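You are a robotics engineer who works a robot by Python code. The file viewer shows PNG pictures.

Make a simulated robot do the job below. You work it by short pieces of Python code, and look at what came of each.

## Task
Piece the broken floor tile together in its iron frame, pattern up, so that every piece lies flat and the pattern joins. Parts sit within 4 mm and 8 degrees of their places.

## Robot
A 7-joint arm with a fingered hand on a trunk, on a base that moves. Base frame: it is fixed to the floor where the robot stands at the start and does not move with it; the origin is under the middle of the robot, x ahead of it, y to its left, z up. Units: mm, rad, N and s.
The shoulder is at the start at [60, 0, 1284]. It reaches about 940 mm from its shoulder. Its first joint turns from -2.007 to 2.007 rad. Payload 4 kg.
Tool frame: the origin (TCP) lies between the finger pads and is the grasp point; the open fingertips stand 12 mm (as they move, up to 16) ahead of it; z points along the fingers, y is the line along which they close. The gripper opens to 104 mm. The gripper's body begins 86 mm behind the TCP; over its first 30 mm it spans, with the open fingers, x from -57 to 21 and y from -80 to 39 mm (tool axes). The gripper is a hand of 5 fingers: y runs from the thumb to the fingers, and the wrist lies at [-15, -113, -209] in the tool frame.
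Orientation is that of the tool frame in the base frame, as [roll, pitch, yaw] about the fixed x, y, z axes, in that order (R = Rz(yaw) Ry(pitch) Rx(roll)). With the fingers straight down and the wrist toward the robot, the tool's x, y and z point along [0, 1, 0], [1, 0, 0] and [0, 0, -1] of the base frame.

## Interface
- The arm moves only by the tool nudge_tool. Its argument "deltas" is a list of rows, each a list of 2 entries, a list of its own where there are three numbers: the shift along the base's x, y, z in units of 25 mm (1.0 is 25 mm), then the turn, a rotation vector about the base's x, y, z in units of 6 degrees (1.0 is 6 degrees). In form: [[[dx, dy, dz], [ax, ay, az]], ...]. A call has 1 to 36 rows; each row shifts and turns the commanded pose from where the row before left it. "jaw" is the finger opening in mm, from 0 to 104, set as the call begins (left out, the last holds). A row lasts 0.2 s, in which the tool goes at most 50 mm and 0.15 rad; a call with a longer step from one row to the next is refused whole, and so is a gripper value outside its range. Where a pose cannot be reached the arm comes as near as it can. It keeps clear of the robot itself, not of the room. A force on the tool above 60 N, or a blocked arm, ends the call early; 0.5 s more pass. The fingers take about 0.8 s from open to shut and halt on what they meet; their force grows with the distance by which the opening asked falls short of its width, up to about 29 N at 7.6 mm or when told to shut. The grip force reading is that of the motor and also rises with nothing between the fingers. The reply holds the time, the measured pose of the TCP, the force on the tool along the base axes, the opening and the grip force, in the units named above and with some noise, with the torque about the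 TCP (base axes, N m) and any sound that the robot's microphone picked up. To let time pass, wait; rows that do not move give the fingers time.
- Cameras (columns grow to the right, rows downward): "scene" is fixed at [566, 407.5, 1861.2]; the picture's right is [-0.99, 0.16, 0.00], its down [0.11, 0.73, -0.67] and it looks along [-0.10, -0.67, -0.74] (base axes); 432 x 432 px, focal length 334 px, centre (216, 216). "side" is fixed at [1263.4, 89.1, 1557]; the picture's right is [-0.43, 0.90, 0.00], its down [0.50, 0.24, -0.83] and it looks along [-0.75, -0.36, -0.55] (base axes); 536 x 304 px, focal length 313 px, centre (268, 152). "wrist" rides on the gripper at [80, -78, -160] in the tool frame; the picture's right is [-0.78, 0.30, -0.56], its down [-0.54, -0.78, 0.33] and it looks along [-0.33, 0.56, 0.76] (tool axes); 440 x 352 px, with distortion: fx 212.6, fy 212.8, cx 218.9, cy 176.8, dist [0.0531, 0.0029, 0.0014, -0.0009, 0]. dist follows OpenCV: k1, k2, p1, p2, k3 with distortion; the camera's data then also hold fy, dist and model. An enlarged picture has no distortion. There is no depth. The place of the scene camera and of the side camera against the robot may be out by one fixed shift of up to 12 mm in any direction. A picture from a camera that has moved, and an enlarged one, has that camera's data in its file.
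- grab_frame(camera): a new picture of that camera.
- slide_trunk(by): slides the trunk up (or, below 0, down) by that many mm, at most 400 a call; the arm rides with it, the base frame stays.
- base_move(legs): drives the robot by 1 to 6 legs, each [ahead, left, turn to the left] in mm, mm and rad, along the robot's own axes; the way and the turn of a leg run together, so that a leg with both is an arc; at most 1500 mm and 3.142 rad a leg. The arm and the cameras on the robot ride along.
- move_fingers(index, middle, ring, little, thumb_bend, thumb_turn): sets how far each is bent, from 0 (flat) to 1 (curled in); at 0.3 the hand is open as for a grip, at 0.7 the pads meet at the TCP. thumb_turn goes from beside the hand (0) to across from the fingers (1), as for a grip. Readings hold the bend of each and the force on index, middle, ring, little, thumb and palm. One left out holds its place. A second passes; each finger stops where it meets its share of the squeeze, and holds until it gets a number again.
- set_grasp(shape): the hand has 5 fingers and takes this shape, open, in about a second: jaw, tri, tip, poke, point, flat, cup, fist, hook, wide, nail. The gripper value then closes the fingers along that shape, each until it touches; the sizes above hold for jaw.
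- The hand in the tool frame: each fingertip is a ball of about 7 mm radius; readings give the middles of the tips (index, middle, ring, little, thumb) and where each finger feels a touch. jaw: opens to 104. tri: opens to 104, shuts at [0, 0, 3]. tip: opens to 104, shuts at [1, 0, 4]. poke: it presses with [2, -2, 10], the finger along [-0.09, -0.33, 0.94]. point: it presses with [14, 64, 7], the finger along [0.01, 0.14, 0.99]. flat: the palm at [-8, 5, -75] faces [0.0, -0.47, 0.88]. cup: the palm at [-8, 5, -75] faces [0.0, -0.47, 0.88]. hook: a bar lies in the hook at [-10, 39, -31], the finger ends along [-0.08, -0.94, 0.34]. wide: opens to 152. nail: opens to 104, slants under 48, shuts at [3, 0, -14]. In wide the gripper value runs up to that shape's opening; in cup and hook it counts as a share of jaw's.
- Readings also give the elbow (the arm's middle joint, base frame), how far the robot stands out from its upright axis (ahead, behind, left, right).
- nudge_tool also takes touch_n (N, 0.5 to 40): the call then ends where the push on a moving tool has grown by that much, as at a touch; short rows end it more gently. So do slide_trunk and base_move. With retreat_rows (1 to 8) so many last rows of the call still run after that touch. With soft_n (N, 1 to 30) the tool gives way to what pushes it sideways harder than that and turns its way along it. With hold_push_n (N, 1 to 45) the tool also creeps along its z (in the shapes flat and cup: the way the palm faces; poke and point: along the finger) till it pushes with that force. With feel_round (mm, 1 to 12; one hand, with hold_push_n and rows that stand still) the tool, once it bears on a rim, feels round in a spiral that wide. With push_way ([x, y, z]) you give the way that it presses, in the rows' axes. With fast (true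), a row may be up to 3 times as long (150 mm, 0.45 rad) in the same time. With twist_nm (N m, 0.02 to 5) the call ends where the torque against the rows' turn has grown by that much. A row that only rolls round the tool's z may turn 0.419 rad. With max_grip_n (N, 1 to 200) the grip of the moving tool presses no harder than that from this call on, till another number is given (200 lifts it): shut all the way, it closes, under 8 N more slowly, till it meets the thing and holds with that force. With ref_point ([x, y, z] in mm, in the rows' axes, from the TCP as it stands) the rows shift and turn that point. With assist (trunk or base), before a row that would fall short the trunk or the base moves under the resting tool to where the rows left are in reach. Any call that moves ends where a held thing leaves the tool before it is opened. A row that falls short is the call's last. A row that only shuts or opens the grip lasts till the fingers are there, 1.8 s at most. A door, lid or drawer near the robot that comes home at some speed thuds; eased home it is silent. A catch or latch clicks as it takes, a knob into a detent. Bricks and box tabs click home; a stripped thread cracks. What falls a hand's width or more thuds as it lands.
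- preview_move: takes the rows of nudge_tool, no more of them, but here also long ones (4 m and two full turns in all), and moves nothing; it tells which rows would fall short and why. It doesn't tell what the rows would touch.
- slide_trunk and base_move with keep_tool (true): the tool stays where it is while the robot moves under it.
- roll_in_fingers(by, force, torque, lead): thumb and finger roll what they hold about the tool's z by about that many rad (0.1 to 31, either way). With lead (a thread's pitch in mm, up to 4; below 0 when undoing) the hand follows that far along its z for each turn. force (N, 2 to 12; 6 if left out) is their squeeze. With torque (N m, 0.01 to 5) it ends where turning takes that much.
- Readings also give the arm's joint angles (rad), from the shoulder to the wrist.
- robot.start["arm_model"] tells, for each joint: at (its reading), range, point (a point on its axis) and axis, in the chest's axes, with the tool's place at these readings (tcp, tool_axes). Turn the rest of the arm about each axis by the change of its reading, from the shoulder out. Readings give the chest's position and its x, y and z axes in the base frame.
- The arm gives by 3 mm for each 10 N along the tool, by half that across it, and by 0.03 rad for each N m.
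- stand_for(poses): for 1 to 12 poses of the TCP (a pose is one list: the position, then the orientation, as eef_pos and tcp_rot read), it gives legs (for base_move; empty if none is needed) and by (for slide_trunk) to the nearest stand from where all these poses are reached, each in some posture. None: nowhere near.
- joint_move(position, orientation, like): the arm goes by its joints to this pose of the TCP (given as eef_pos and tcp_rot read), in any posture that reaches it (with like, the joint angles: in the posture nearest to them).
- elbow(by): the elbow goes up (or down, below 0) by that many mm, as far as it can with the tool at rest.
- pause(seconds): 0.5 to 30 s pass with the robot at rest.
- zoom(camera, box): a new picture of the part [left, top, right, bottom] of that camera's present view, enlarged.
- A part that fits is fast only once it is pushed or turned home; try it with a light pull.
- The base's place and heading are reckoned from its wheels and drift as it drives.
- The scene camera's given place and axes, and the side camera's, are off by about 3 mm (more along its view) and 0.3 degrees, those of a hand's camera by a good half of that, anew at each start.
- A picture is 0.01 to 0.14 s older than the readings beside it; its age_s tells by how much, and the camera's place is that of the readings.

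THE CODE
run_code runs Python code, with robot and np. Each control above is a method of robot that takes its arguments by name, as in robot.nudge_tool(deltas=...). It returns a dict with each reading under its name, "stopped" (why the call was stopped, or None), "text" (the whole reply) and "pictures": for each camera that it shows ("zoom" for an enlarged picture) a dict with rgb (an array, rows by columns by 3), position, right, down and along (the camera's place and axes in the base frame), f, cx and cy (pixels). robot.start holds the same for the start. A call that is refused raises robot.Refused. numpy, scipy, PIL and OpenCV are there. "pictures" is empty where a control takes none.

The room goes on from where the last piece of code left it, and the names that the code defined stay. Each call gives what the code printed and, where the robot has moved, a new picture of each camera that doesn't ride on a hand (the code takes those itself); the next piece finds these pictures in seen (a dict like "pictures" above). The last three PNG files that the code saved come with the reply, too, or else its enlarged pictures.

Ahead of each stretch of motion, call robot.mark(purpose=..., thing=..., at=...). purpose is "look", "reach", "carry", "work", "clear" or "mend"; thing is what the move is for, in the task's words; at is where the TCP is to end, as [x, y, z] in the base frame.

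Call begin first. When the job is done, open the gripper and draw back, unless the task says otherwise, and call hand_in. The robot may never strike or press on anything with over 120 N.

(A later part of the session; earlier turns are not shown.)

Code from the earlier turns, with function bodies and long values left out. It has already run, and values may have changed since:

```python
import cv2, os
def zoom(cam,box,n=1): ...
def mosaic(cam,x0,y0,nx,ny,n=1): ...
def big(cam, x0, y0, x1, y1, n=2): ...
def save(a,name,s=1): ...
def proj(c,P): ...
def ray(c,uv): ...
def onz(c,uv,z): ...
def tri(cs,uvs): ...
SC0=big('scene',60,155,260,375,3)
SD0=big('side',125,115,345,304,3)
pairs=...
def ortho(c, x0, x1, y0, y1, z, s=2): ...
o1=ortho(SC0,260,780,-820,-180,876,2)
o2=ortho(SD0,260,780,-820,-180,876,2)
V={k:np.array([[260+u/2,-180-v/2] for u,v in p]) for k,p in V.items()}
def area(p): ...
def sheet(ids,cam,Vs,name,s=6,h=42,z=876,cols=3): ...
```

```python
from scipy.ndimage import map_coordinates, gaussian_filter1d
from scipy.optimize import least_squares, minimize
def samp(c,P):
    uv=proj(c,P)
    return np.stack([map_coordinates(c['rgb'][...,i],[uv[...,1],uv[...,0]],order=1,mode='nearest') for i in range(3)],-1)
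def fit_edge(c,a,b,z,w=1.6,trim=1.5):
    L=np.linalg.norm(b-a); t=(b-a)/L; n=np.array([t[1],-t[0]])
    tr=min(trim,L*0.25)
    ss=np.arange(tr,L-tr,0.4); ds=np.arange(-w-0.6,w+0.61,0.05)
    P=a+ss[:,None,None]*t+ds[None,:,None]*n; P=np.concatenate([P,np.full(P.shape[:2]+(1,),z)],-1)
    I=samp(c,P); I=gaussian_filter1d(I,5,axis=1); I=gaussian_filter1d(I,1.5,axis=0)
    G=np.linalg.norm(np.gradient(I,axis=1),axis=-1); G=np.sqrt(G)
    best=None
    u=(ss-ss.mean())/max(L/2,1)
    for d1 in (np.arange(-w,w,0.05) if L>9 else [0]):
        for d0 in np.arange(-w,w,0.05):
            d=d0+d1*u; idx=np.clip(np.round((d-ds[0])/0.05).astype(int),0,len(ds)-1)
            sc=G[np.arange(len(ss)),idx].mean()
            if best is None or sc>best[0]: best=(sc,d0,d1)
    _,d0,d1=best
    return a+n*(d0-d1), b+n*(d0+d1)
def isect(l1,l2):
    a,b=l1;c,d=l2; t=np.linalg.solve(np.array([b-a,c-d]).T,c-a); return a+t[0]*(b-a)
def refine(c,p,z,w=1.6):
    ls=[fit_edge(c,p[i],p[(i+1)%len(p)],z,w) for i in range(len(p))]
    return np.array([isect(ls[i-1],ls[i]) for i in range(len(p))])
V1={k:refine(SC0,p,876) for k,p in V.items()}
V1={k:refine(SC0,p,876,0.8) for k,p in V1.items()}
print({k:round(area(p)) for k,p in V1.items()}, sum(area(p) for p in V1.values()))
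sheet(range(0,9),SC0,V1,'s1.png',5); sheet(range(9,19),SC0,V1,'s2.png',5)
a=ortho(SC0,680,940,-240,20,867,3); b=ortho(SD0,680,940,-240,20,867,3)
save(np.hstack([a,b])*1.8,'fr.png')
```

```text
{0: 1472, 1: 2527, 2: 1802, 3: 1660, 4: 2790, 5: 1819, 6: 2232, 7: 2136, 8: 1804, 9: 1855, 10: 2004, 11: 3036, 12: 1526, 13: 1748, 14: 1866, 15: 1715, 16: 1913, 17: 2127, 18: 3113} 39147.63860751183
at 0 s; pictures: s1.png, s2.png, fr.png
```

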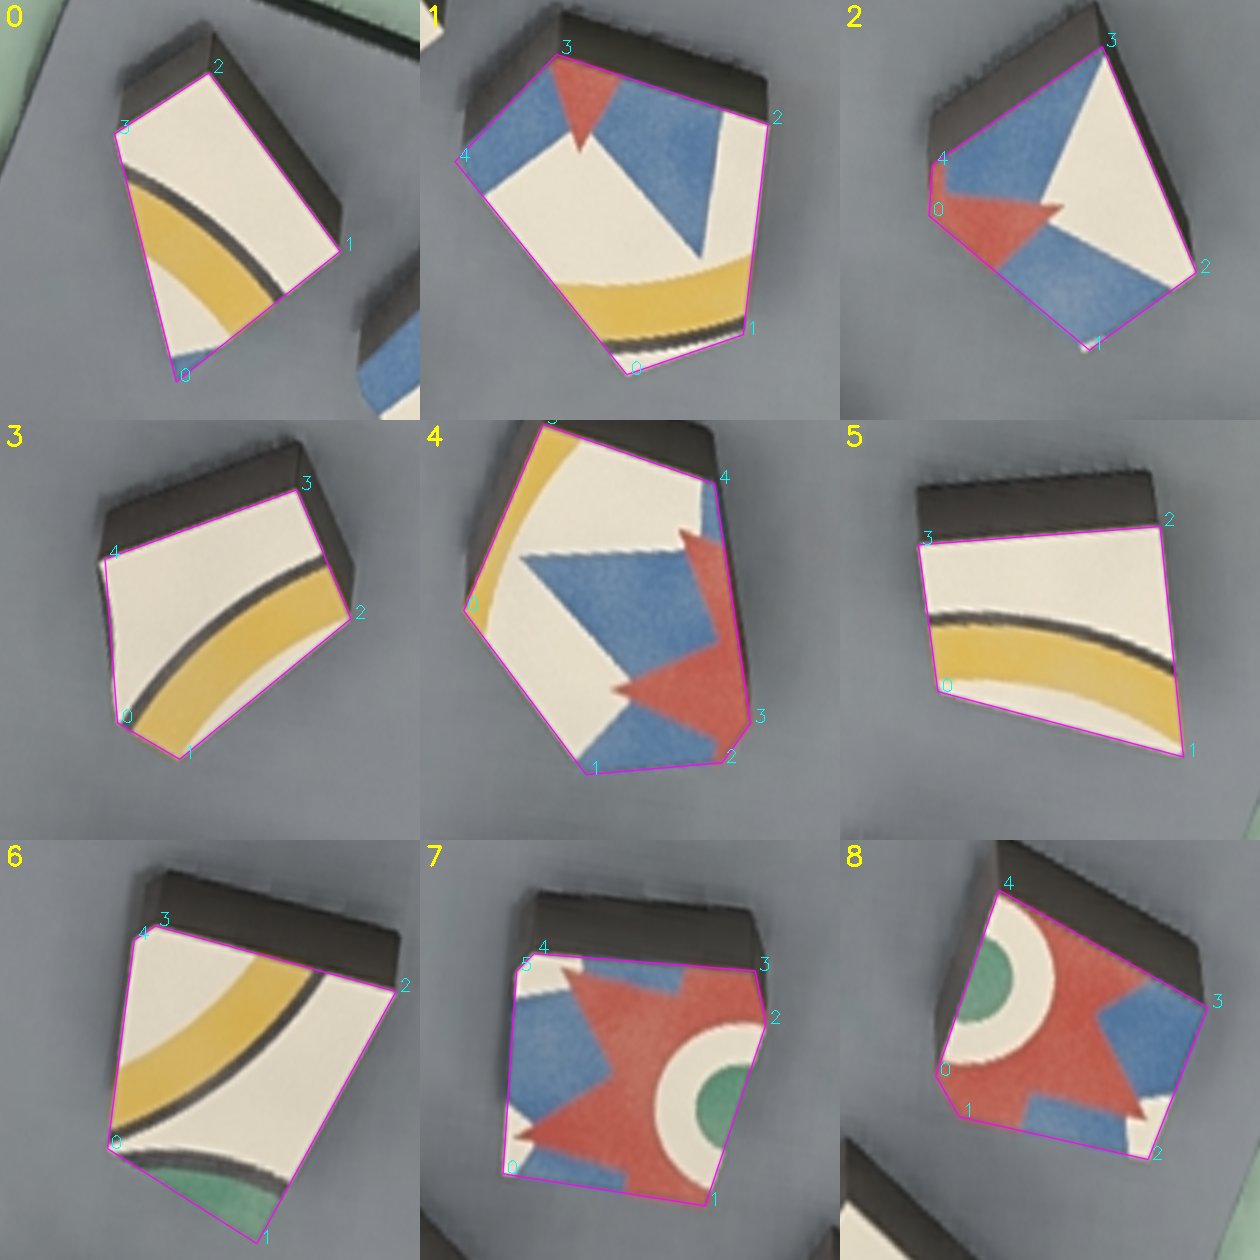

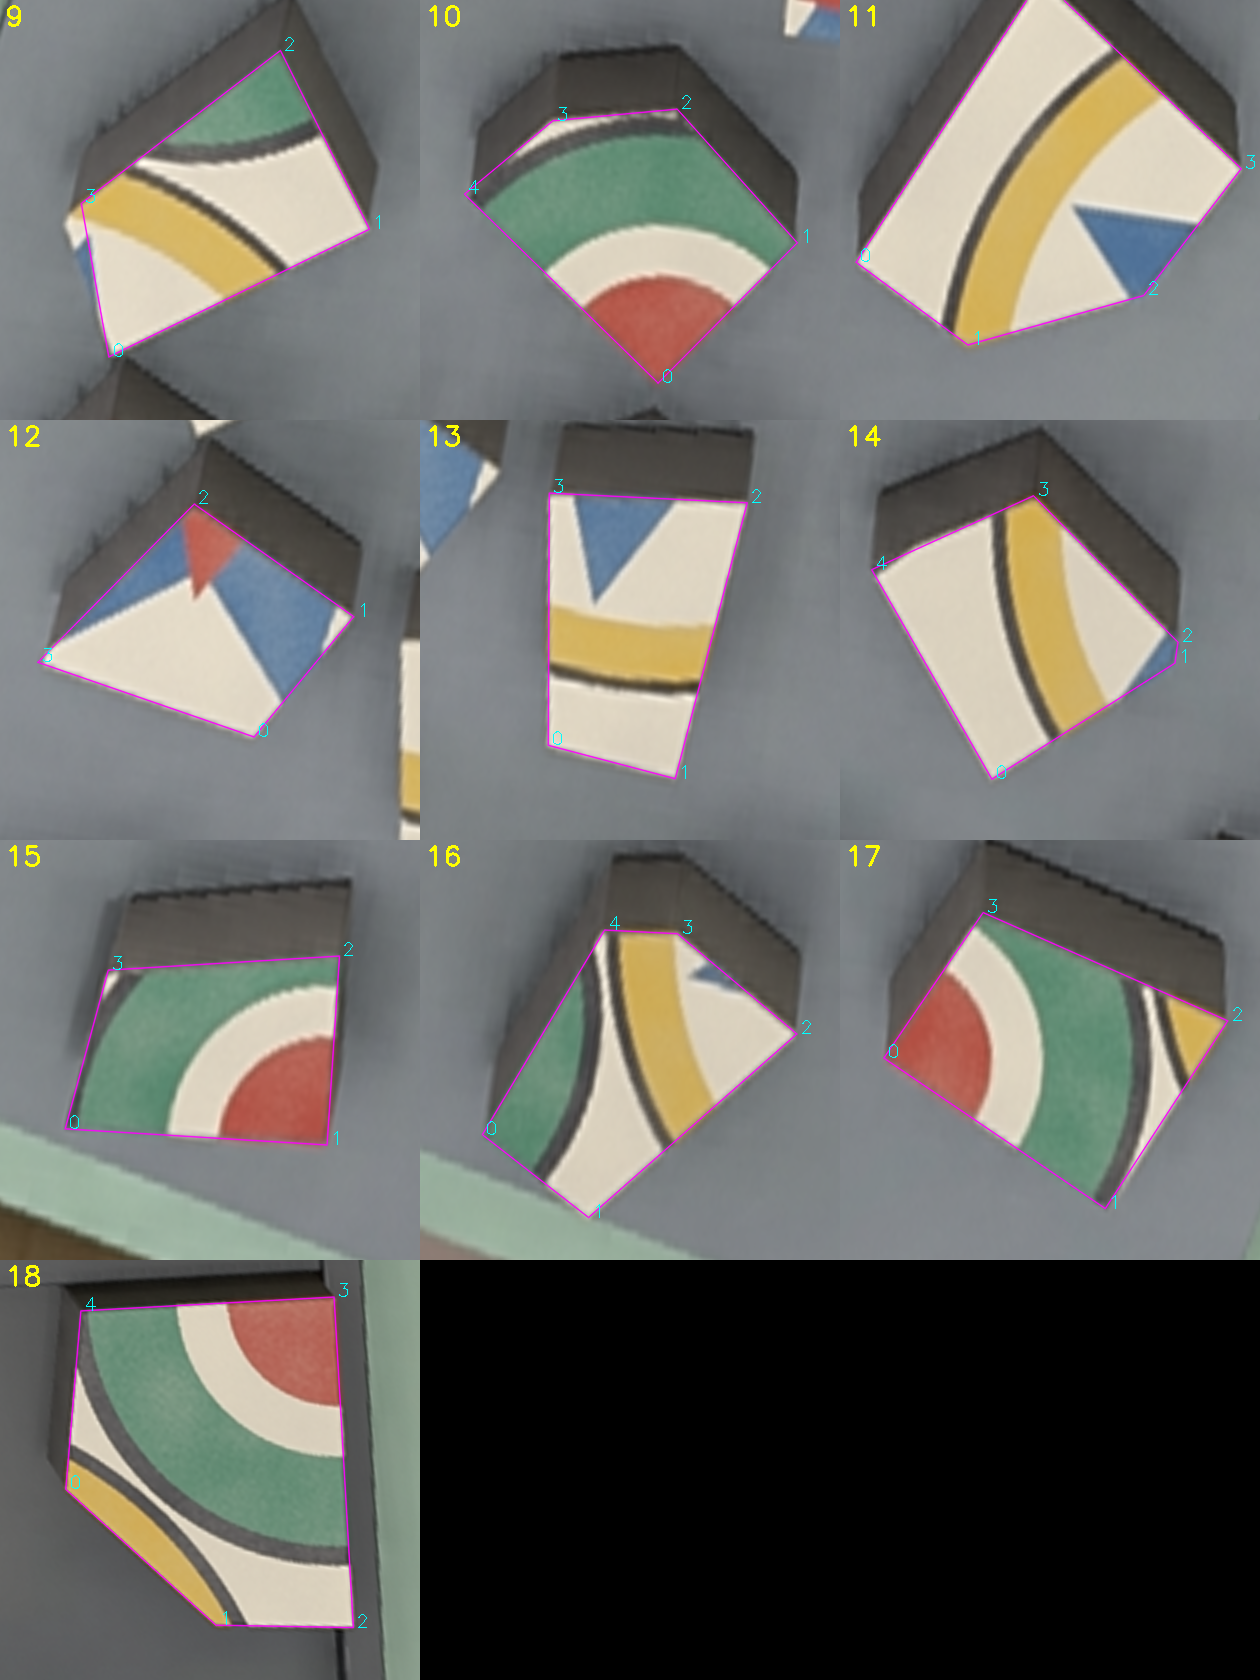

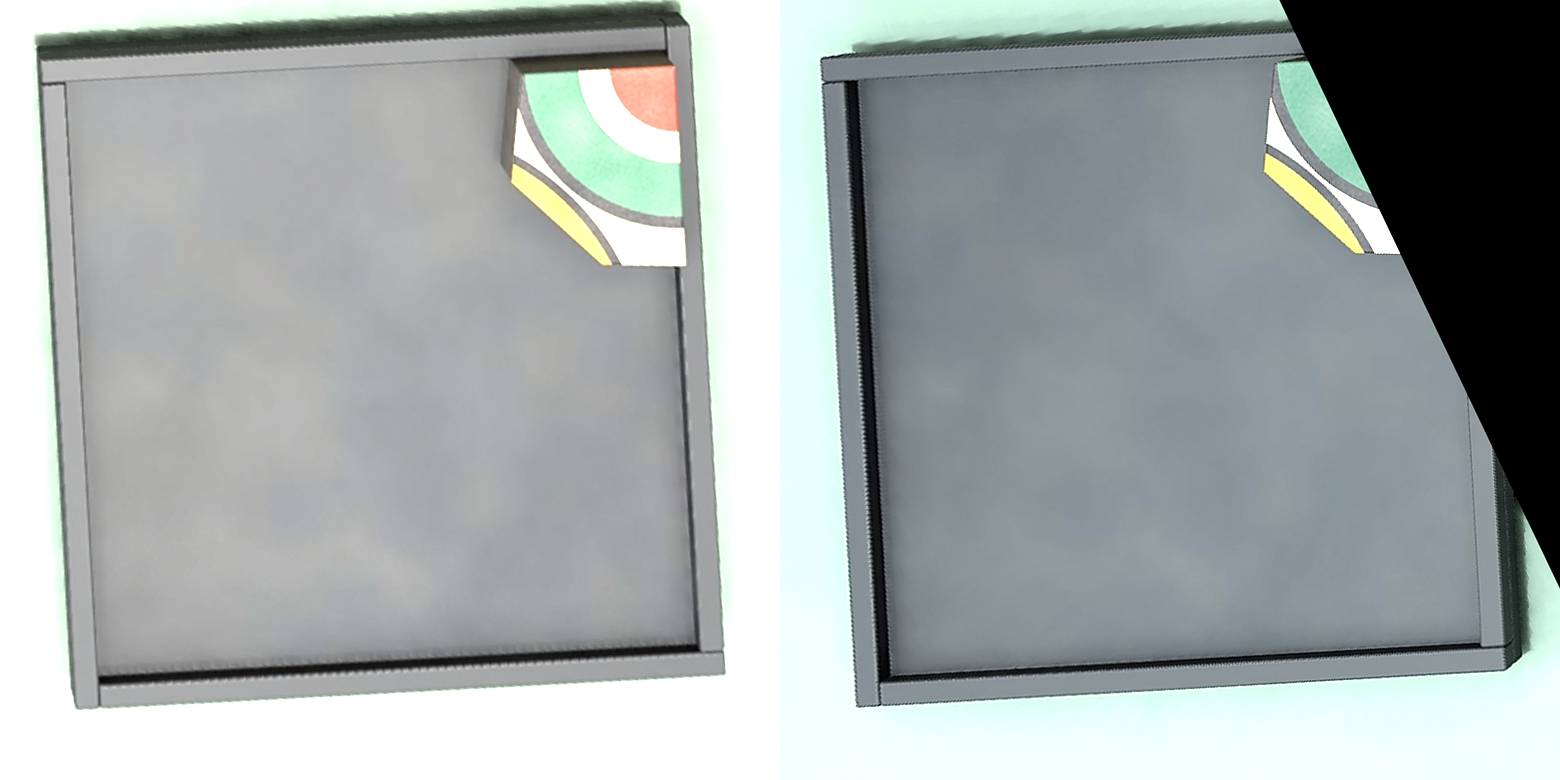

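```python
V2={k:p.copy() for k,p in V1.items()}
V2[9]=V[9].copy(); V2[9][0]=V1[9][0]; V2[9][3]+=np.array([-0.8,-0.3])
V2[3]=V[3].copy(); V2[3][4]+=[-0.5,0.3]; V2[3][0]+=[-0.5,0.3]
def rot2(a): return np.array([[np.cos(a),-np.sin(a)],[np.sin(a),np.cos(a)]])
def sdist(p,Q):
    # signed distance (max of edge distances) of points Q to convex ccw polygon p; <0 inside
    t=np.roll(p,-1,0)-p; t/=np.linalg.norm(t,axis=1)[:,None]; n=np.stack([t[:,1],-t[:,0]],1)
    return ((Q[...,None,:]-p)*n).sum(-1).max(-1)
def cen(p):
    q=np.roll(p,-1,0); cr=p[:,0]*q[:,1]-p[:,1]*q[:,0]; return ((p+q)*cr[:,None]).sum(0)/(3*cr.sum())
def inner_pts(p,step,m):
    lo,hi=p.min(0),p.max(0); X,Y=np.meshgrid(np.arange(lo[0],hi[0],step),np.arange(lo[1],hi[1],step))
    Q=np.stack([X.ravel(),Y.ravel()],1); return Q[sdist(p,Q)<-m]
def z3(Q,z): return np.concatenate([Q,np.full(Q.shape[:-1]+(1,),float(z))],-1)
COL=np.array([[225,215,198],[80,135,110],[185,85,75],[80,115,160],[215,175,85],[70,68,66]],float) # white green red blue yellow dark
PP=dict(h=100,g=8.5,w=17,ro=46,ri=27,bo=67,bi=36,y0=70,y1=81,d1=83.6,c0=21.5,c1=31.7,c2=49.7,c3=53.3,ph=0)
def layers(Q,pp):
    x,y=Q[...,0],Q[...,1]; r=np.hypot(x,y); a=np.arctan2(y,x)-pp['ph']
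    def star(ro,ri,off):
        b=np.abs((a-off+np.pi/8)%(np.pi/4)-np.pi/8); u,v=r*np.cos(b),r*np.sin(b)
        e=np.array([ri*np.cos(np.pi/8)-ro,ri*np.sin(np.pi/8)]); n=np.array([e[1],-e[0]])/np.hypot(*e)
        return (u-ro)*n[0]+v*n[1]
    rc=np.hypot(pp['h']-np.abs(x),pp['h']-np.abs(y))
    return [(r-pp['d1'],5),(r-pp['y1'],4),(r-pp['y0'],0),(star(pp['bo'],pp['bi'],0),3),(star(pp['ro'],pp['ri'],np.pi/8),2),(r-pp['w'],0),(r-pp['g'],1),(rc-pp['c3'],5),(rc-pp['c2'],1),(rc-pp['c1'],0),(rc-pp['c0'],2)]
def weights(Q,pp,s=0.3):
    W=np.zeros(Q.shape[:-1]+(6,)); W[...,0]=1
    for d,c in layers(Q,pp):
        m=0.5-0.5*np.tanh(d/(2*s)); W*=(1-m)[...,None]; W[...,c]+=m
    return W
g=np.arange(-130,130.01,0.5); GX,GY=np.meshgrid(g,g); LAB=weights(np.stack([GX,GY],-1),PP,0.05).argmax(-1)
LAB[(abs(GX)>101)|(abs(GY)>101)]=7
fits={}
for k,p in V2.items():
    Q=inner_pts(p,2.5,1.2); I=samp(SC0,z3(Q,876)); lab=np.linalg.norm(I[:,None]-COL,axis=-1).argmin(1)
    c=cen(p); q=Q-c; res=[]
    T=np.stack(np.meshgrid(np.arange(0,90,1.5),np.arange(0,90,1.5)),-1).reshape(-1,2)
    for th in np.radians(np.arange(0,360,3)):
        R=(q@rot2(th).T)[None]+T[:,None]; ij=np.clip(np.round((R+130)*2).astype(int),0,520)
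        sc=(LAB[ij[...,1],ij[...,0]]==lab).mean(1); j=sc.argmax(); res.append((sc[j],th,T[j]))
    res.sort(key=lambda r:-r[0]); out=[]
    for r in res:
        if all(abs((r[1]-o[1]+np.pi)%(2*np.pi)-np.pi)>0.3 for o in out): out.append(r)
        if len(out)==3: break
    fits[k]=out; print(k,[(round(s,2),round(np.degrees(t)),tuple(T_)) for s,t,T_ in out])
```

```text
0 [(np.float64(0.96), 321, (np.float64(81.0), np.float64(19.5))), (np.float64(0.93), 15, (np.float64(30.0), np.float64(78.0))), (np.float64(0.92), 33, (np.float64(10.5), np.float64(82.5)))]
1 [(np.float64(0.93), 120, (np.float64(45.0), np.float64(30.0))), (np.float64(0.91), 162, (np.float64(10.5), np.float64(54.0))), (np.float64(0.8), 102, (np.float64(45.0), np.float64(28.5)))]
2 [(np.float64(0.95), 3, (np.float64(42.0), np.float64(18.0))), (np.float64(0.94), 48, (np.float64(16.5), np.float64(42.0))), (np.float64(0.79), 30, (np.float64(15.0), np.float64(40.5)))]
3 [(np.float64(0.92), 249, (np.float64(79.5), np.float64(25.5))), (np.float64(0.91), 303, (np.float64(25.5), np.float64(79.5))), (np.float64(0.89), 231, (np.float64(84.0), np.float64(1.5)))]
4 [(np.float64(0.94), 249, (np.float64(30.0), np.float64(34.5))), (np.float64(0.93), 204, (np.float64(46.5), np.float64(3.0))), (np.float64(0.88), 294, (np.float64(0.0), np.float64(46.5)))]
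5 [(np.float64(0.96), 0, (np.float64(18.0), np.float64(79.5))), (np.float64(0.95), 294, (np.float64(79.5), np.float64(18.0))), (np.float64(0.85), 276, (np.float64(82.5), np.float64(0.0)))]
6 [(np.float64(0.93), 117, (np.float64(34.5), np.float64(75.0))), (np.float64(0.83), 63, (np.float64(81.0), np.float64(15.0))), (np.float64(0.79), 135, (np.float64(13.5), np.float64(81.0)))]
7 [(np.float64(0.92), 240, (np.float64(16.5), np.float64(16.5))), (np.float64(0.9), 195, (np.float64(24.0), np.float64(0.0))), (np.float64(0.9), 285, (np.float64(0.0), np.float64(24.0)))]
8 [(np.float64(0.92), 60, (np.float64(19.5), np.float64(10.5))), (np.float64(0.92), 105, (np.float64(6.0), np.float64(22.5))), (np.float64(0.71), 30, (np.float64(22.5), np.float64(0.0)))]
9 [(np.float64(0.88), 336, (np.float64(72.0), np.float64(42.0))), (np.float64(0.78), 18, (np.float64(21.0), np.float64(79.5))), (np.float64(0.75), 318, (np.float64(79.5), np.float64(21.0)))]
10 [(np.float64(0.98), 132, (np.float64(79.5), np.float64(76.5))), (np.float64(0.88), 114, (np.float64(73.5), np.float64(82.5))), (np.float64(0.84), 150, (np.float64(85.5), np.float64(72.0)))]
11 [(np.float64(0.93), 213, (np.float64(73.5), np.float64(0.0))), (np.float64(0.93), 300, (np.float64(1.5), np.float64(73.5))), (np.float64(0.83), 258, (np.float64(52.5), np.float64(51.0)))]
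12 [(np.float64(0.95), 132, (np.float64(43.5), np.float64(21.0))), (np.float64(0.94), 171, (np.float64(15.0), np.float64(46.5))), (np.float64(0.84), 189, (np.float64(15.0), np.float64(45.0)))]
13 [(np.float64(0.94), 102, (np.float64(69.0), np.float64(7.5))), (np.float64(0.85), 120, (np.float64(67.5), np.float64(13.5))), (np.float64(0.84), 84, (np.float64(70.5), np.float64(3.0)))]
14 [(np.float64(0.94), 240, (np.float64(19.5), np.float64(78.0))), (np.float64(0.93), 180, (np.float64(78.0), np.float64(19.5))), (np.float64(0.89), 162, (np.float64(79.5), np.float64(0.0)))]
15 [(np.float64(0.97), 90, (np.float64(81.0), np.float64(78.0))), (np.float64(0.86), 72, (np.float64(76.5), np.float64(82.5))), (np.float64(0.85), 108, (np.float64(85.5), np.float64(73.5)))]
16 [(np.float64(0.86), 216, (np.float64(48.0), np.float64(67.5))), (np.float64(0.68), 234, (np.float64(58.5), np.float64(58.5))), (np.float64(0.68), 174, (np.float64(81.0), np.float64(16.5)))]
17 [(np.float64(0.92), 216, (np.float64(73.5), np.float64(78.0))), (np.float64(0.84), 234, (np.float64(81.0), np.float64(72.0))), (np.float64(0.78), 198, (np.float64(69.0), np.float64(87.0)))]
18 [(np.float64(0.85), 354, (np.float64(73.5), np.float64(72.0))), (np.float64(0.71), 12, (np.float64(82.5), np.float64(66.0))), (np.float64(0.67), 336, (np.float64(67.5), np.float64(79.5)))]
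at 0 s; pictures: none, as the robot has not moved
```

```python
SAMP={}
for k,p in V2.items():
    Q=inner_pts(p,0.8,1.2); SAMP[k]=(Q-cen(p),samp(SC0,z3(Q,876)))
def resid(k,x,pp,col,s=0.3):
    q,I=SAMP[k]; return (weights(q@rot2(x[2]).T+x[:2],pp,s)@col-I).ravel()
cands={}
for k in V2:
    cs=[]
    for s,th,T in fits[k]:
        if s<fits[k][0][0]-0.045: continue
        x=np.array([T[0],T[1],th])
        for sm in (0.8,0.3): 
            r=least_squares(lambda x:resid(k,x,PP,COL,sm),x,loss='soft_l1',f_scale=20); x=r.x
        cs.append(x)
    cands[k]=cs
C0={k:cen(p) for k,p in V2.items()}
def placed(k,x,Vs=None): return ((Vs or V2)[k]-C0[k])@rot2(x[2]).T+x[:2]
allc={}
for k in V2:
    L=[]
    for x in cands[k]:
        for j in range(4):
            y=np.r_[rot2(j*np.pi/2)@x[:2],x[2]+j*np.pi/2]
            if np.abs(placed(k,y)).max()<104: L.append(y)
    allc[k]=L
allc[18]=[allc[18][0]]
def ov(a,b): return cv2.intersectConvexConvex(a.astype(np.float32),b.astype(np.float32))[0]
order=sorted(allc,key=lambda k:len(allc[k]))
beam=[(0,{})]
for k in order:
    nb=[]
    for c,sol in beam:
        for y in allc[k]:
            P=placed(k,y); nb.append((c+sum(ov(P,placed(j,z)) for j,z in sol.items()),{**sol,k:y}))
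    nb.sort(key=lambda r:r[0]); beam=nb[:300]
print([round(b[0]) for b in beam[:5]])
SOL=beam[0][1]
def assemble(SOL,Vs,s=5,name='asm.png'):
    g=(np.arange(220*s)+.5)/s-110; X,Y=np.meshgrid(g,-g); Q=np.stack([X,Y],-1); im=np.zeros(X.shape+(3,),np.float32)
    for k,x in SOL.items():
        m=sdist(placed(k,x,Vs),Q)<0
        im[m]=samp(SC0,z3((Q[m]-x[:2])@rot2(x[2])+C0[k],876))
    im=np.clip(im,0,255).astype(np.uint8)
    for k,x in SOL.items():
        P=placed(k,x,Vs); pts=np.stack([(P[:,0]+110)*s-.5,(110-P[:,1])*s-.5],1)
        cv2.polylines(im,[np.round(pts*16).astype(np.int32)],True,(255,0,255),1,cv2.LINE_AA,4)
        cv2.putText(im,str(k),(int((x[0]+107)*s),int((112-x[1])*s)),0,1,(0,0,0),2)
    save(im,name)
assemble(SOL,V2)
```

```text
Traceback (most recent call last):
  File "code9", line 27, in <module>
    allc[18]=[allc[18][0]]
              ~~~~~~~~^^^
IndexError: list index out of range
at 0 s; pictures: none, as the robot has not moved
```

```python
for k in V2: print(k,[(x.round(2),round(np.abs(placed(k,x)).max(),1)) for x in cands[k]])
```

```text
0 [(array([80.95, 20.9 ,  5.65]), np.float64(97.7)), (array([18.61, 81.5 ,  0.46]), np.float64(107.6)), (array([10.49, 82.94,  0.56]), np.float64(107.6))]
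1 [(array([45.25, 29.89,  2.09]), np.float64(74.9)), (array([10.86, 53.13,  2.87]), np.float64(85.5))]
2 [(array([4.102e+01, 1.745e+01, 4.000e-02]), np.float64(67.4)), (array([16.66, 41.34,  0.82]), np.float64(68.2))]
3 [(array([78.52, 28.82,  4.39]), np.float64(97.5)), (array([20.58, 81.07,  5.36]), np.float64(106.4)), (array([83.63,  1.68,  4.06]), np.float64(106.6))]
4 [(array([30.76, 33.84,  4.32]), np.float64(70.3)), (array([45.68,  2.18,  3.53]), np.float64(73.7))]
5 [(array([ 2.020e+01,  7.918e+01, -4.000e-02]), np.float64(99.1)), (array([79.67, 18.18,  5.14]), np.float64(107.0))]
6 [(array([33.3 , 75.36,  2.05]), np.float64(97.1))]
7 [(array([17.07, 15.87,  4.2 ]), np.float64(47.6)), (array([23.29, -0.84,  3.42]), np.float64(50.3)), (array([ 0.84, 23.29,  4.99]), np.float64(50.3))]
8 [(array([19.66, 11.1 ,  1.07]), np.float64(49.0)), (array([ 6.05, 21.75,  1.85]), np.float64(47.4))]
9 [(array([70.82, 42.75,  5.84]), np.float64(97.7))]
10 [(array([83.62, 73.08,  2.45]), np.float64(105.8))]
11 [(array([73.87, -0.64,  3.72]), np.float64(97.6)), (array([ 0.64, 73.87,  5.29]), np.float64(97.6))]
12 [(array([43.82, 21.15,  2.28]), np.float64(70.5)), (array([16.03, 45.94,  3.06]), np.float64(68.4))]
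13 [(array([68.97,  8.19,  1.81]), np.float64(97.6))]
14 [(array([21.06, 77.41,  4.19]), np.float64(97.6)), (array([77.38, 21.17,  3.16]), np.float64(107.7))]
15 [(array([91.13, 72.16,  1.95]), np.float64(116.4))]
16 [(array([48.16, 67.43,  3.78]), np.float64(96.9))]
17 [(array([75.72, 76.15,  3.88]), np.float64(105.1))]
18 [(array([72.86, 72.26,  6.15]), np.float64(104.3))]
at 0 s; pictures: none, as the robot has not moved
```

```python
CORN={10:0,15:1,17:0,18:3}
for k,i in CORN.items():
    p=V2[k]; e=p[(i+1)%len(p)]-p[i]; e2=p[i-1]-p[i]
    th=np.pi-np.arctan2(e[1],e[0]); 
    th2=-np.pi/2-np.arctan2(e2[1],e2[0]); d=(th2-th+np.pi)%(2*np.pi)-np.pi; th+=d/2
    print(k,np.degrees(d))
    t=np.array([98.,98.])-rot2(th)@(p[i]-C0[k]); cands[k]=[np.r_[t,th]]
allc={}
for k in V2:
    L=[]
    for x in cands[k]:
        for j in range(4):
            y=np.r_[rot2(j*np.pi/2)@x[:2],x[2]+j*np.pi/2]
            if np.abs(placed(k,y)).max()<102: L.append(y)
    allc[k]=L
allc[18]=[allc[18][0]]
def ov(a,b): return cv2.intersectConvexConvex(a.astype(np.float32),b.astype(np.float32))[0]
order=sorted(allc,key=lambda k:len(allc[k]))
beam=[(0,{})]
for k in order:
    nb=[]
    for c,sol in beam:
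        for y in allc[k]:
            P=placed(k,y); nb.append((c+sum(ov(P,placed(j,z)) for j,z in sol.items()),{**sol,k:y}))
    nb.sort(key=lambda r:r[0]); beam=nb[:300]
print([round(b[0]) for b in beam[:5]])
SOL=beam[0][1]
def assemble(SOL,Vs,s=5,name='asm.png'):
    g=(np.arange(220*s)+.5)/s-110; X,Y=np.meshgrid(g,-g); Q=np.stack([X,Y],-1); im=np.zeros(X.shape+(3,),np.float32)
    for k,x in SOL.items():
        m=sdist(placed(k,x,Vs),Q)<0
        im[m]=samp(SC0,z3((Q[m]-x[:2])@rot2(x[2])+C0[k],876))
    im=np.clip(im,0,255).astype(np.uint8)
    for k,x in SOL.items():
        P=placed(k,x,Vs); pts=np.stack([(P[:,0]+110)*s-.5,(110-P[:,1])*s-.5],1)
        cv2.polylines(im,[np.round(pts*16).astype(np.int32)],True,(255,0,255),1,cv2.LINE_AA,4)
        cv2.putText(im,str(k),(int((x[0]+107)*s),int((112-x[1])*s)),0,1,(0,0,0),2)
    save(im,name)
assemble(SOL,V2)
```

```text
10 -0.4962897095444758
15 -0.24296602790100433
17 0.10695948477394036
18 -0.20673603222126488
[1441, 1441, 1441, 1441, 1595]
at 0 s; pictures: asm.png
```

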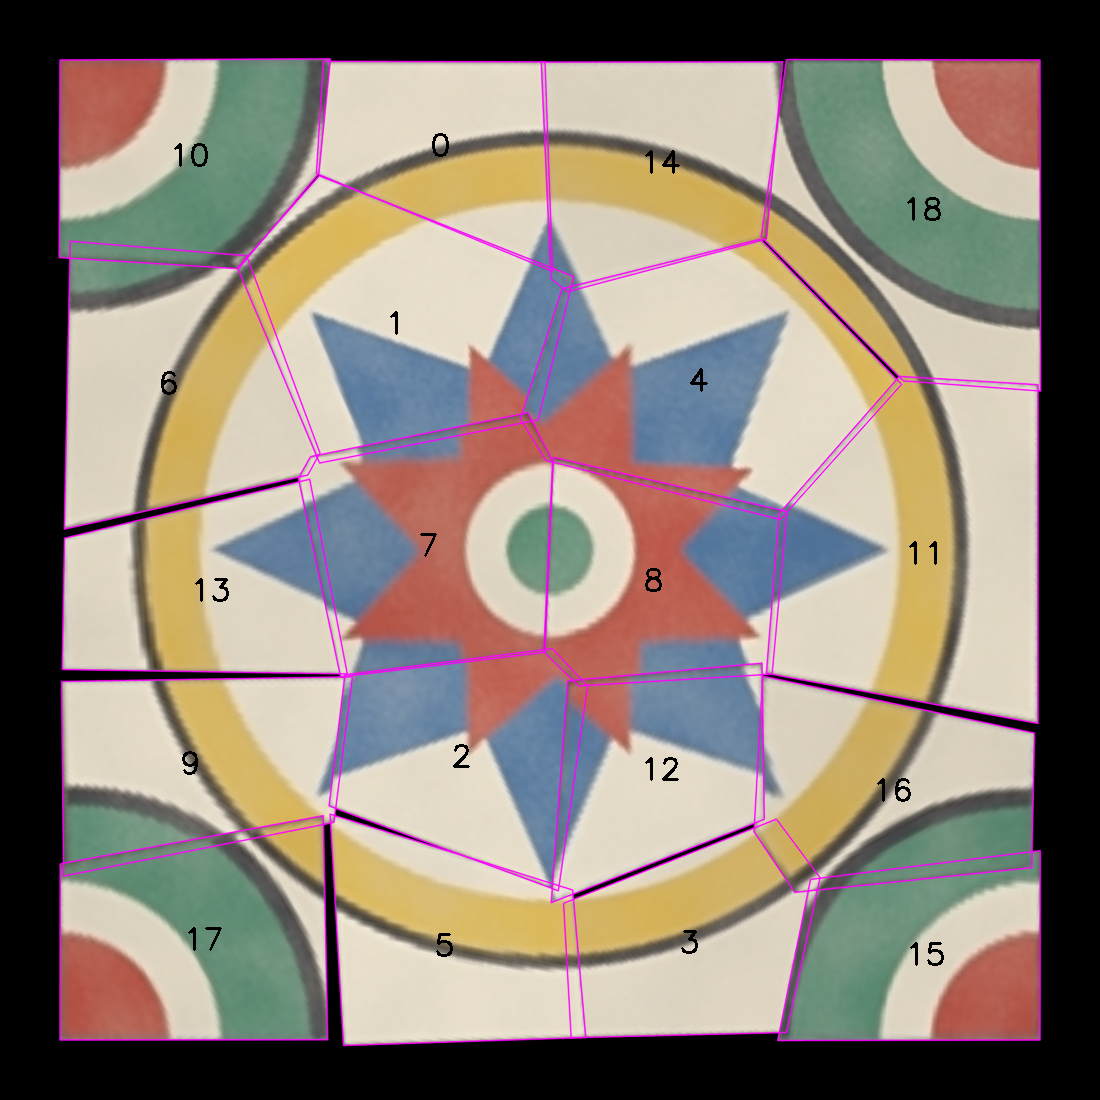

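```python
def t2(u,v): return np.array([u/5-110,110-v/5])*1.02
N={'c10':t2(60,60),'c18':t2(1040,60),'c15':t2(1040,1040),'c17':t2(60,1040),
'a':t2(327,60),'b':t2(543,60),'c':t2(785,60),'d':t2(1040,387),'e':t2(1040,727),'f':t2(1040,858),'g':t2(783,1040),'h':t2(578,1040),'i':t2(335,1040),'j':t2(60,870),'k':t2(60,676),'l':t2(60,533),'m':t2(60,250),
'n':t2(318,176),'o':t2(243,262),'p':t2(552,270),'q':t2(568,285),'r':t2(764,240),'s':t2(900,379),'t':t2(783,514),'u':t2(766,672),'v':t2(762,823),'w':t2(810,884),'x':t2(563,897),'y':t2(332,815),'z':t2(346,676),'A':t2(303,480),'B':t2(315,459),'C':t2(528,416),'D':t2(553,460),'E':t2(546,651),'F':t2(577,682),'x2':t2(560,890)}
CELL={10:'c10 m o n a',0:'a n p b',14:'b p q r c',18:'c r s d c18',1:'n o B C q p',4:'q C D t s r',11:'s t u e d',6:'m l A B o',13:'l k z A',7:'A z E D C B',8:'D E F u t',9:'k j y z',2:'z y x F E',12:'F x v u',16:'u v w f e',17:'j c17 i y',5:'y i h x',3:'x h g w v',15:'w g c15 f'}
CELL={k:v.split() for k,v in CELL.items()}
del N['x2']
for k,c in CELL.items():
    assert area(np.array([N[n] for n in c]))>0,k
BND={'a':(1,1),'b':(1,1),'c':(1,1),'d':(0,1),'e':(0,1),'f':(0,1),'g':(1,-1),'h':(1,-1),'i':(1,-1),'j':(0,-1),'k':(0,-1),'l':(0,-1),'m':(0,-1)}
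CS={'c10':(-1,1),'c18':(1,1),'c15':(1,-1),'c17':(-1,-1)}
def edge_pts(c,p,z,w=1.0,trim=2.0):
    # subpixel edge points per edge with contrast weights
    out=[]
    for i in range(len(p)):
        a,b=p[i],p[(i+1)%len(p)]; L=np.linalg.norm(b-a)
        if L<2*trim+1: out.append((np.zeros((0,2)),np.zeros(0))); continue
        t=(b-a)/L; n=np.array([t[1],-t[0]]); ss=np.arange(trim,L-trim,1.0); ds=np.arange(-w-1,w+1.01,0.05)
        P=a+ss[:,None,None]*t+ds[None,:,None]*n
        I=samp(c,z3(P,z)); I=gaussian_filter1d(I,6,axis=1)
        G=np.linalg.norm(np.gradient(I,axis=1),axis=-1)[:,20:-20]*20; j=G.argmax(1); gm=G.max(1)
        ok=(j>0)&(j<G.shape[1]-1)&(gm>18)
        Q=a+ss[:,None]*t+ds[20:-20][j][:,None]*n
        out.append((proj(c,z3(Q[ok],z)),gm[ok]))
    return out
# initial: snap the poses to the graph
def cellpoly(k,N,gap=0,gb=None):
    c=CELL[k]; p=np.array([N[n] for n in c])
    if gap==0 and not gb: return p
    t=np.roll(p,-1,0)-p; t/=np.linalg.norm(t,axis=1)[:,None]; n=np.stack([t[:,1],-t[:,0]],1)
    ls=[(p[i]-n[i]*gap,p[i]+t[i]-n[i]*gap) for i in range(len(p))]
    return np.array([isect(ls[i-1],ls[i]) for i in range(len(p))])
EP={k:np.concatenate([onz(SC0,e[0],876)[:,:2] for e in edge_pts(SC0,V2[k],876)]) for k in V2}
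ks=sorted(V2); nn=[n for n in N if n not in CS]; pk=[k for k in PP if k not in('h','ph')]
def unpack(x):
    h=x[0]; gap=x[1]; i=2; NN={n:np.array(s)*h for n,s in CS.items()}
    for n in nn:
        if n in BND:
            ax,s=BND[n]; q=np.zeros(2); q[ax]=s*h; q[1-ax]=x[i]; i+=1
        else: q=x[i:i+2]; i+=2
        NN[n]=q
    S={k:x[i+3*j:i+3*j+3] for j,k in enumerate(ks)}; i+=3*len(ks)
    pp=dict(zip(pk,x[i:i+len(pk)])); pp['h']=h; pp['ph']=0; i+=len(pk)
    return h,gap,NN,S,pp,x[i:]
x0=[100,0.3]
for n in nn: x0+= [N[n][1-BND[n][0]]] if n in BND else list(N[n])
for k in ks: x0+=list(SOL[k]*[1.02,1.02,1])
x0+=[PP[k]*(1.02 if k not in('g','w','c0','c1','c2','c3') else 1) for k in pk]; x0=np.array(x0)
SM={}
for k in ks:
    q,I=SAMP[k]; SM[k]=(q[::2],I[::2])
def rs(x,sm,wp):
    h,gap,NN,S,pp,_=unpack(x); r=[]
    for k in ks:
        R=rot2(S[k][2]); r.append((sdist(cellpoly(k,NN),(EP[k]-C0[k])@R.T+S[k][:2])+gap)/0.15)
        q,I=SM[k]; W=weights(q@R.T+S[k][:2],pp,sm); r.append(((W@COLK[k]-I)/15*wp).ravel())
    return np.concatenate(r)
COLK={k:COL.copy() for k in ks}
import time; t0=time.time()
x=least_squares(rs,x0,args=(0.8,0.3),loss='soft_l1',max_nfev=8,x_scale='jac').x
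print(time.time()-t0)
h,gap,NN,S,pp,_=unpack(x); print(h,gap,{k:round(v,2) for k,v in pp.items()})
```

```text
15.472222089767456
99.63768686680343 0.1810820059828035 {'g': np.float64(8.35), 'w': np.float64(17.24), 'ro': np.float64(44.56), 'ri': np.float64(26.51), 'bo': np.float64(68.88), 'bi': np.float64(39.21), 'y0': np.float64(72.09), 'y1': np.float64(83.07), 'd1': np.float64(85.38), 'c0': np.float64(21.58), 'c1': np.float64(32.08), 'c2': np.float64(50.68), 'c3': np.float64(53.42), 'h': np.float64(99.64), 'ph': 0}
at 0 s; pictures: none, as the robot has not moved
```

```python
for it in range(2):
    h,gap,NN,S,pp,_=unpack(x)
    V3={k:(cellpoly(k,NN,gap)-S[k][:2])@rot2(S[k][2])+C0[k] for k in ks}
    EP={k:np.concatenate([onz(SC0,e[0],876)[:,:2] for e in edge_pts(SC0,V3[k],876,0.8)]) for k in ks}
    for k in ks:
        Q=inner_pts(V3[k],1.0,1.3); q=Q-C0[k]; I=samp(SC0,z3(Q,876)); SM[k]=(q,I)
        W=weights(q@rot2(S[k][2]).T+S[k][:2],pp,0.28)
        COLK[k]=np.linalg.solve(W.T@W+0.5*np.eye(6),W.T@I+0.5*COL)
    x=least_squares(rs,x,args=(0.28,0.5),loss='soft_l1',max_nfev=8,x_scale='jac').x
    h,gap,NN,S,pp,_=unpack(x); print(h,gap,{k:round(float(v),2) for k,v in pp.items()})
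V3={k:(cellpoly(k,NN,gap)-S[k][:2])@rot2(S[k][2])+C0[k] for k in ks}
for k in ks:
    r=sdist(V3[k],EP[k]); print(k,len(r),np.median(r).round(2),np.percentile(np.abs(r),[50,90]).round(2),np.round(np.degrees(S[k][2])%360))
assemble(S,V3)
sheet([0,1,2,3,9,12,14,15,16],SC0,V3,'s1.png',5);sheet([0,1,2,3,9,12,14,15,16],SD0,V3,'s2.png',5)
```

```text
99.54518005783632 0.1341038358952554 {'g': 8.75, 'w': 17.09, 'ro': 45.56, 'ri': 26.1, 'bo': 69.4, 'bi': 39.72, 'y0': 71.86, 'y1': 82.98, 'd1': 85.39, 'c0': 21.67, 'c1': 31.92, 'c2': 50.2, 'c3': 53.59, 'h': 99.55, 'ph': 0.0}
99.4615721589771 0.10476487784871526 {'g': 8.77, 'w': 17.03, 'ro': 45.58, 'ri': 26.06, 'bo': 69.48, 'bi': 39.73, 'y0': 71.78, 'y1': 82.88, 'd1': 85.35, 'c0': 21.64, 'c1': 31.86, 'c2': 50.03, 'c3': 53.6, 'h': 99.46, 'ph': 0.0}
0 143 -0.02 [0.07 0.17] 54.0
1 168 -0.05 [0.1  0.25] 209.0
2 121 -0.1 [0.15 0.4 ] 229.0
3 112 -0.01 [0.1  0.53] 160.0
4 177 0.02 [0.06 0.21] 248.0
5 160 0.06 [0.14 0.35] 176.0
6 142 -0.14 [0.17 0.3 ] 209.0
7 144 0.04 [0.12 0.4 ] 15.0
8 133 -0.02 [0.11 0.29] 16.0
9 158 0.07 [0.13 0.49] 153.0
10 133 0.01 [0.09 0.32] 224.0
11 200 0.05 [0.1  0.23] 213.0
12 120 0.07 [0.21 0.67] 38.0
13 157 -0.02 [0.12 0.32] 284.0
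14 145 -0.01 [0.06 0.2 ] 240.0
15 134 0.04 [0.18 0.44] 4.0
16 148 0.08 [0.12 0.37] 129.0
17 136 -0.01 [0.17 0.5 ] 34.0
18 199 -0.06 [0.07 0.48] 357.0
at 0 s; pictures: asm.png, s1.png, s2.png
```

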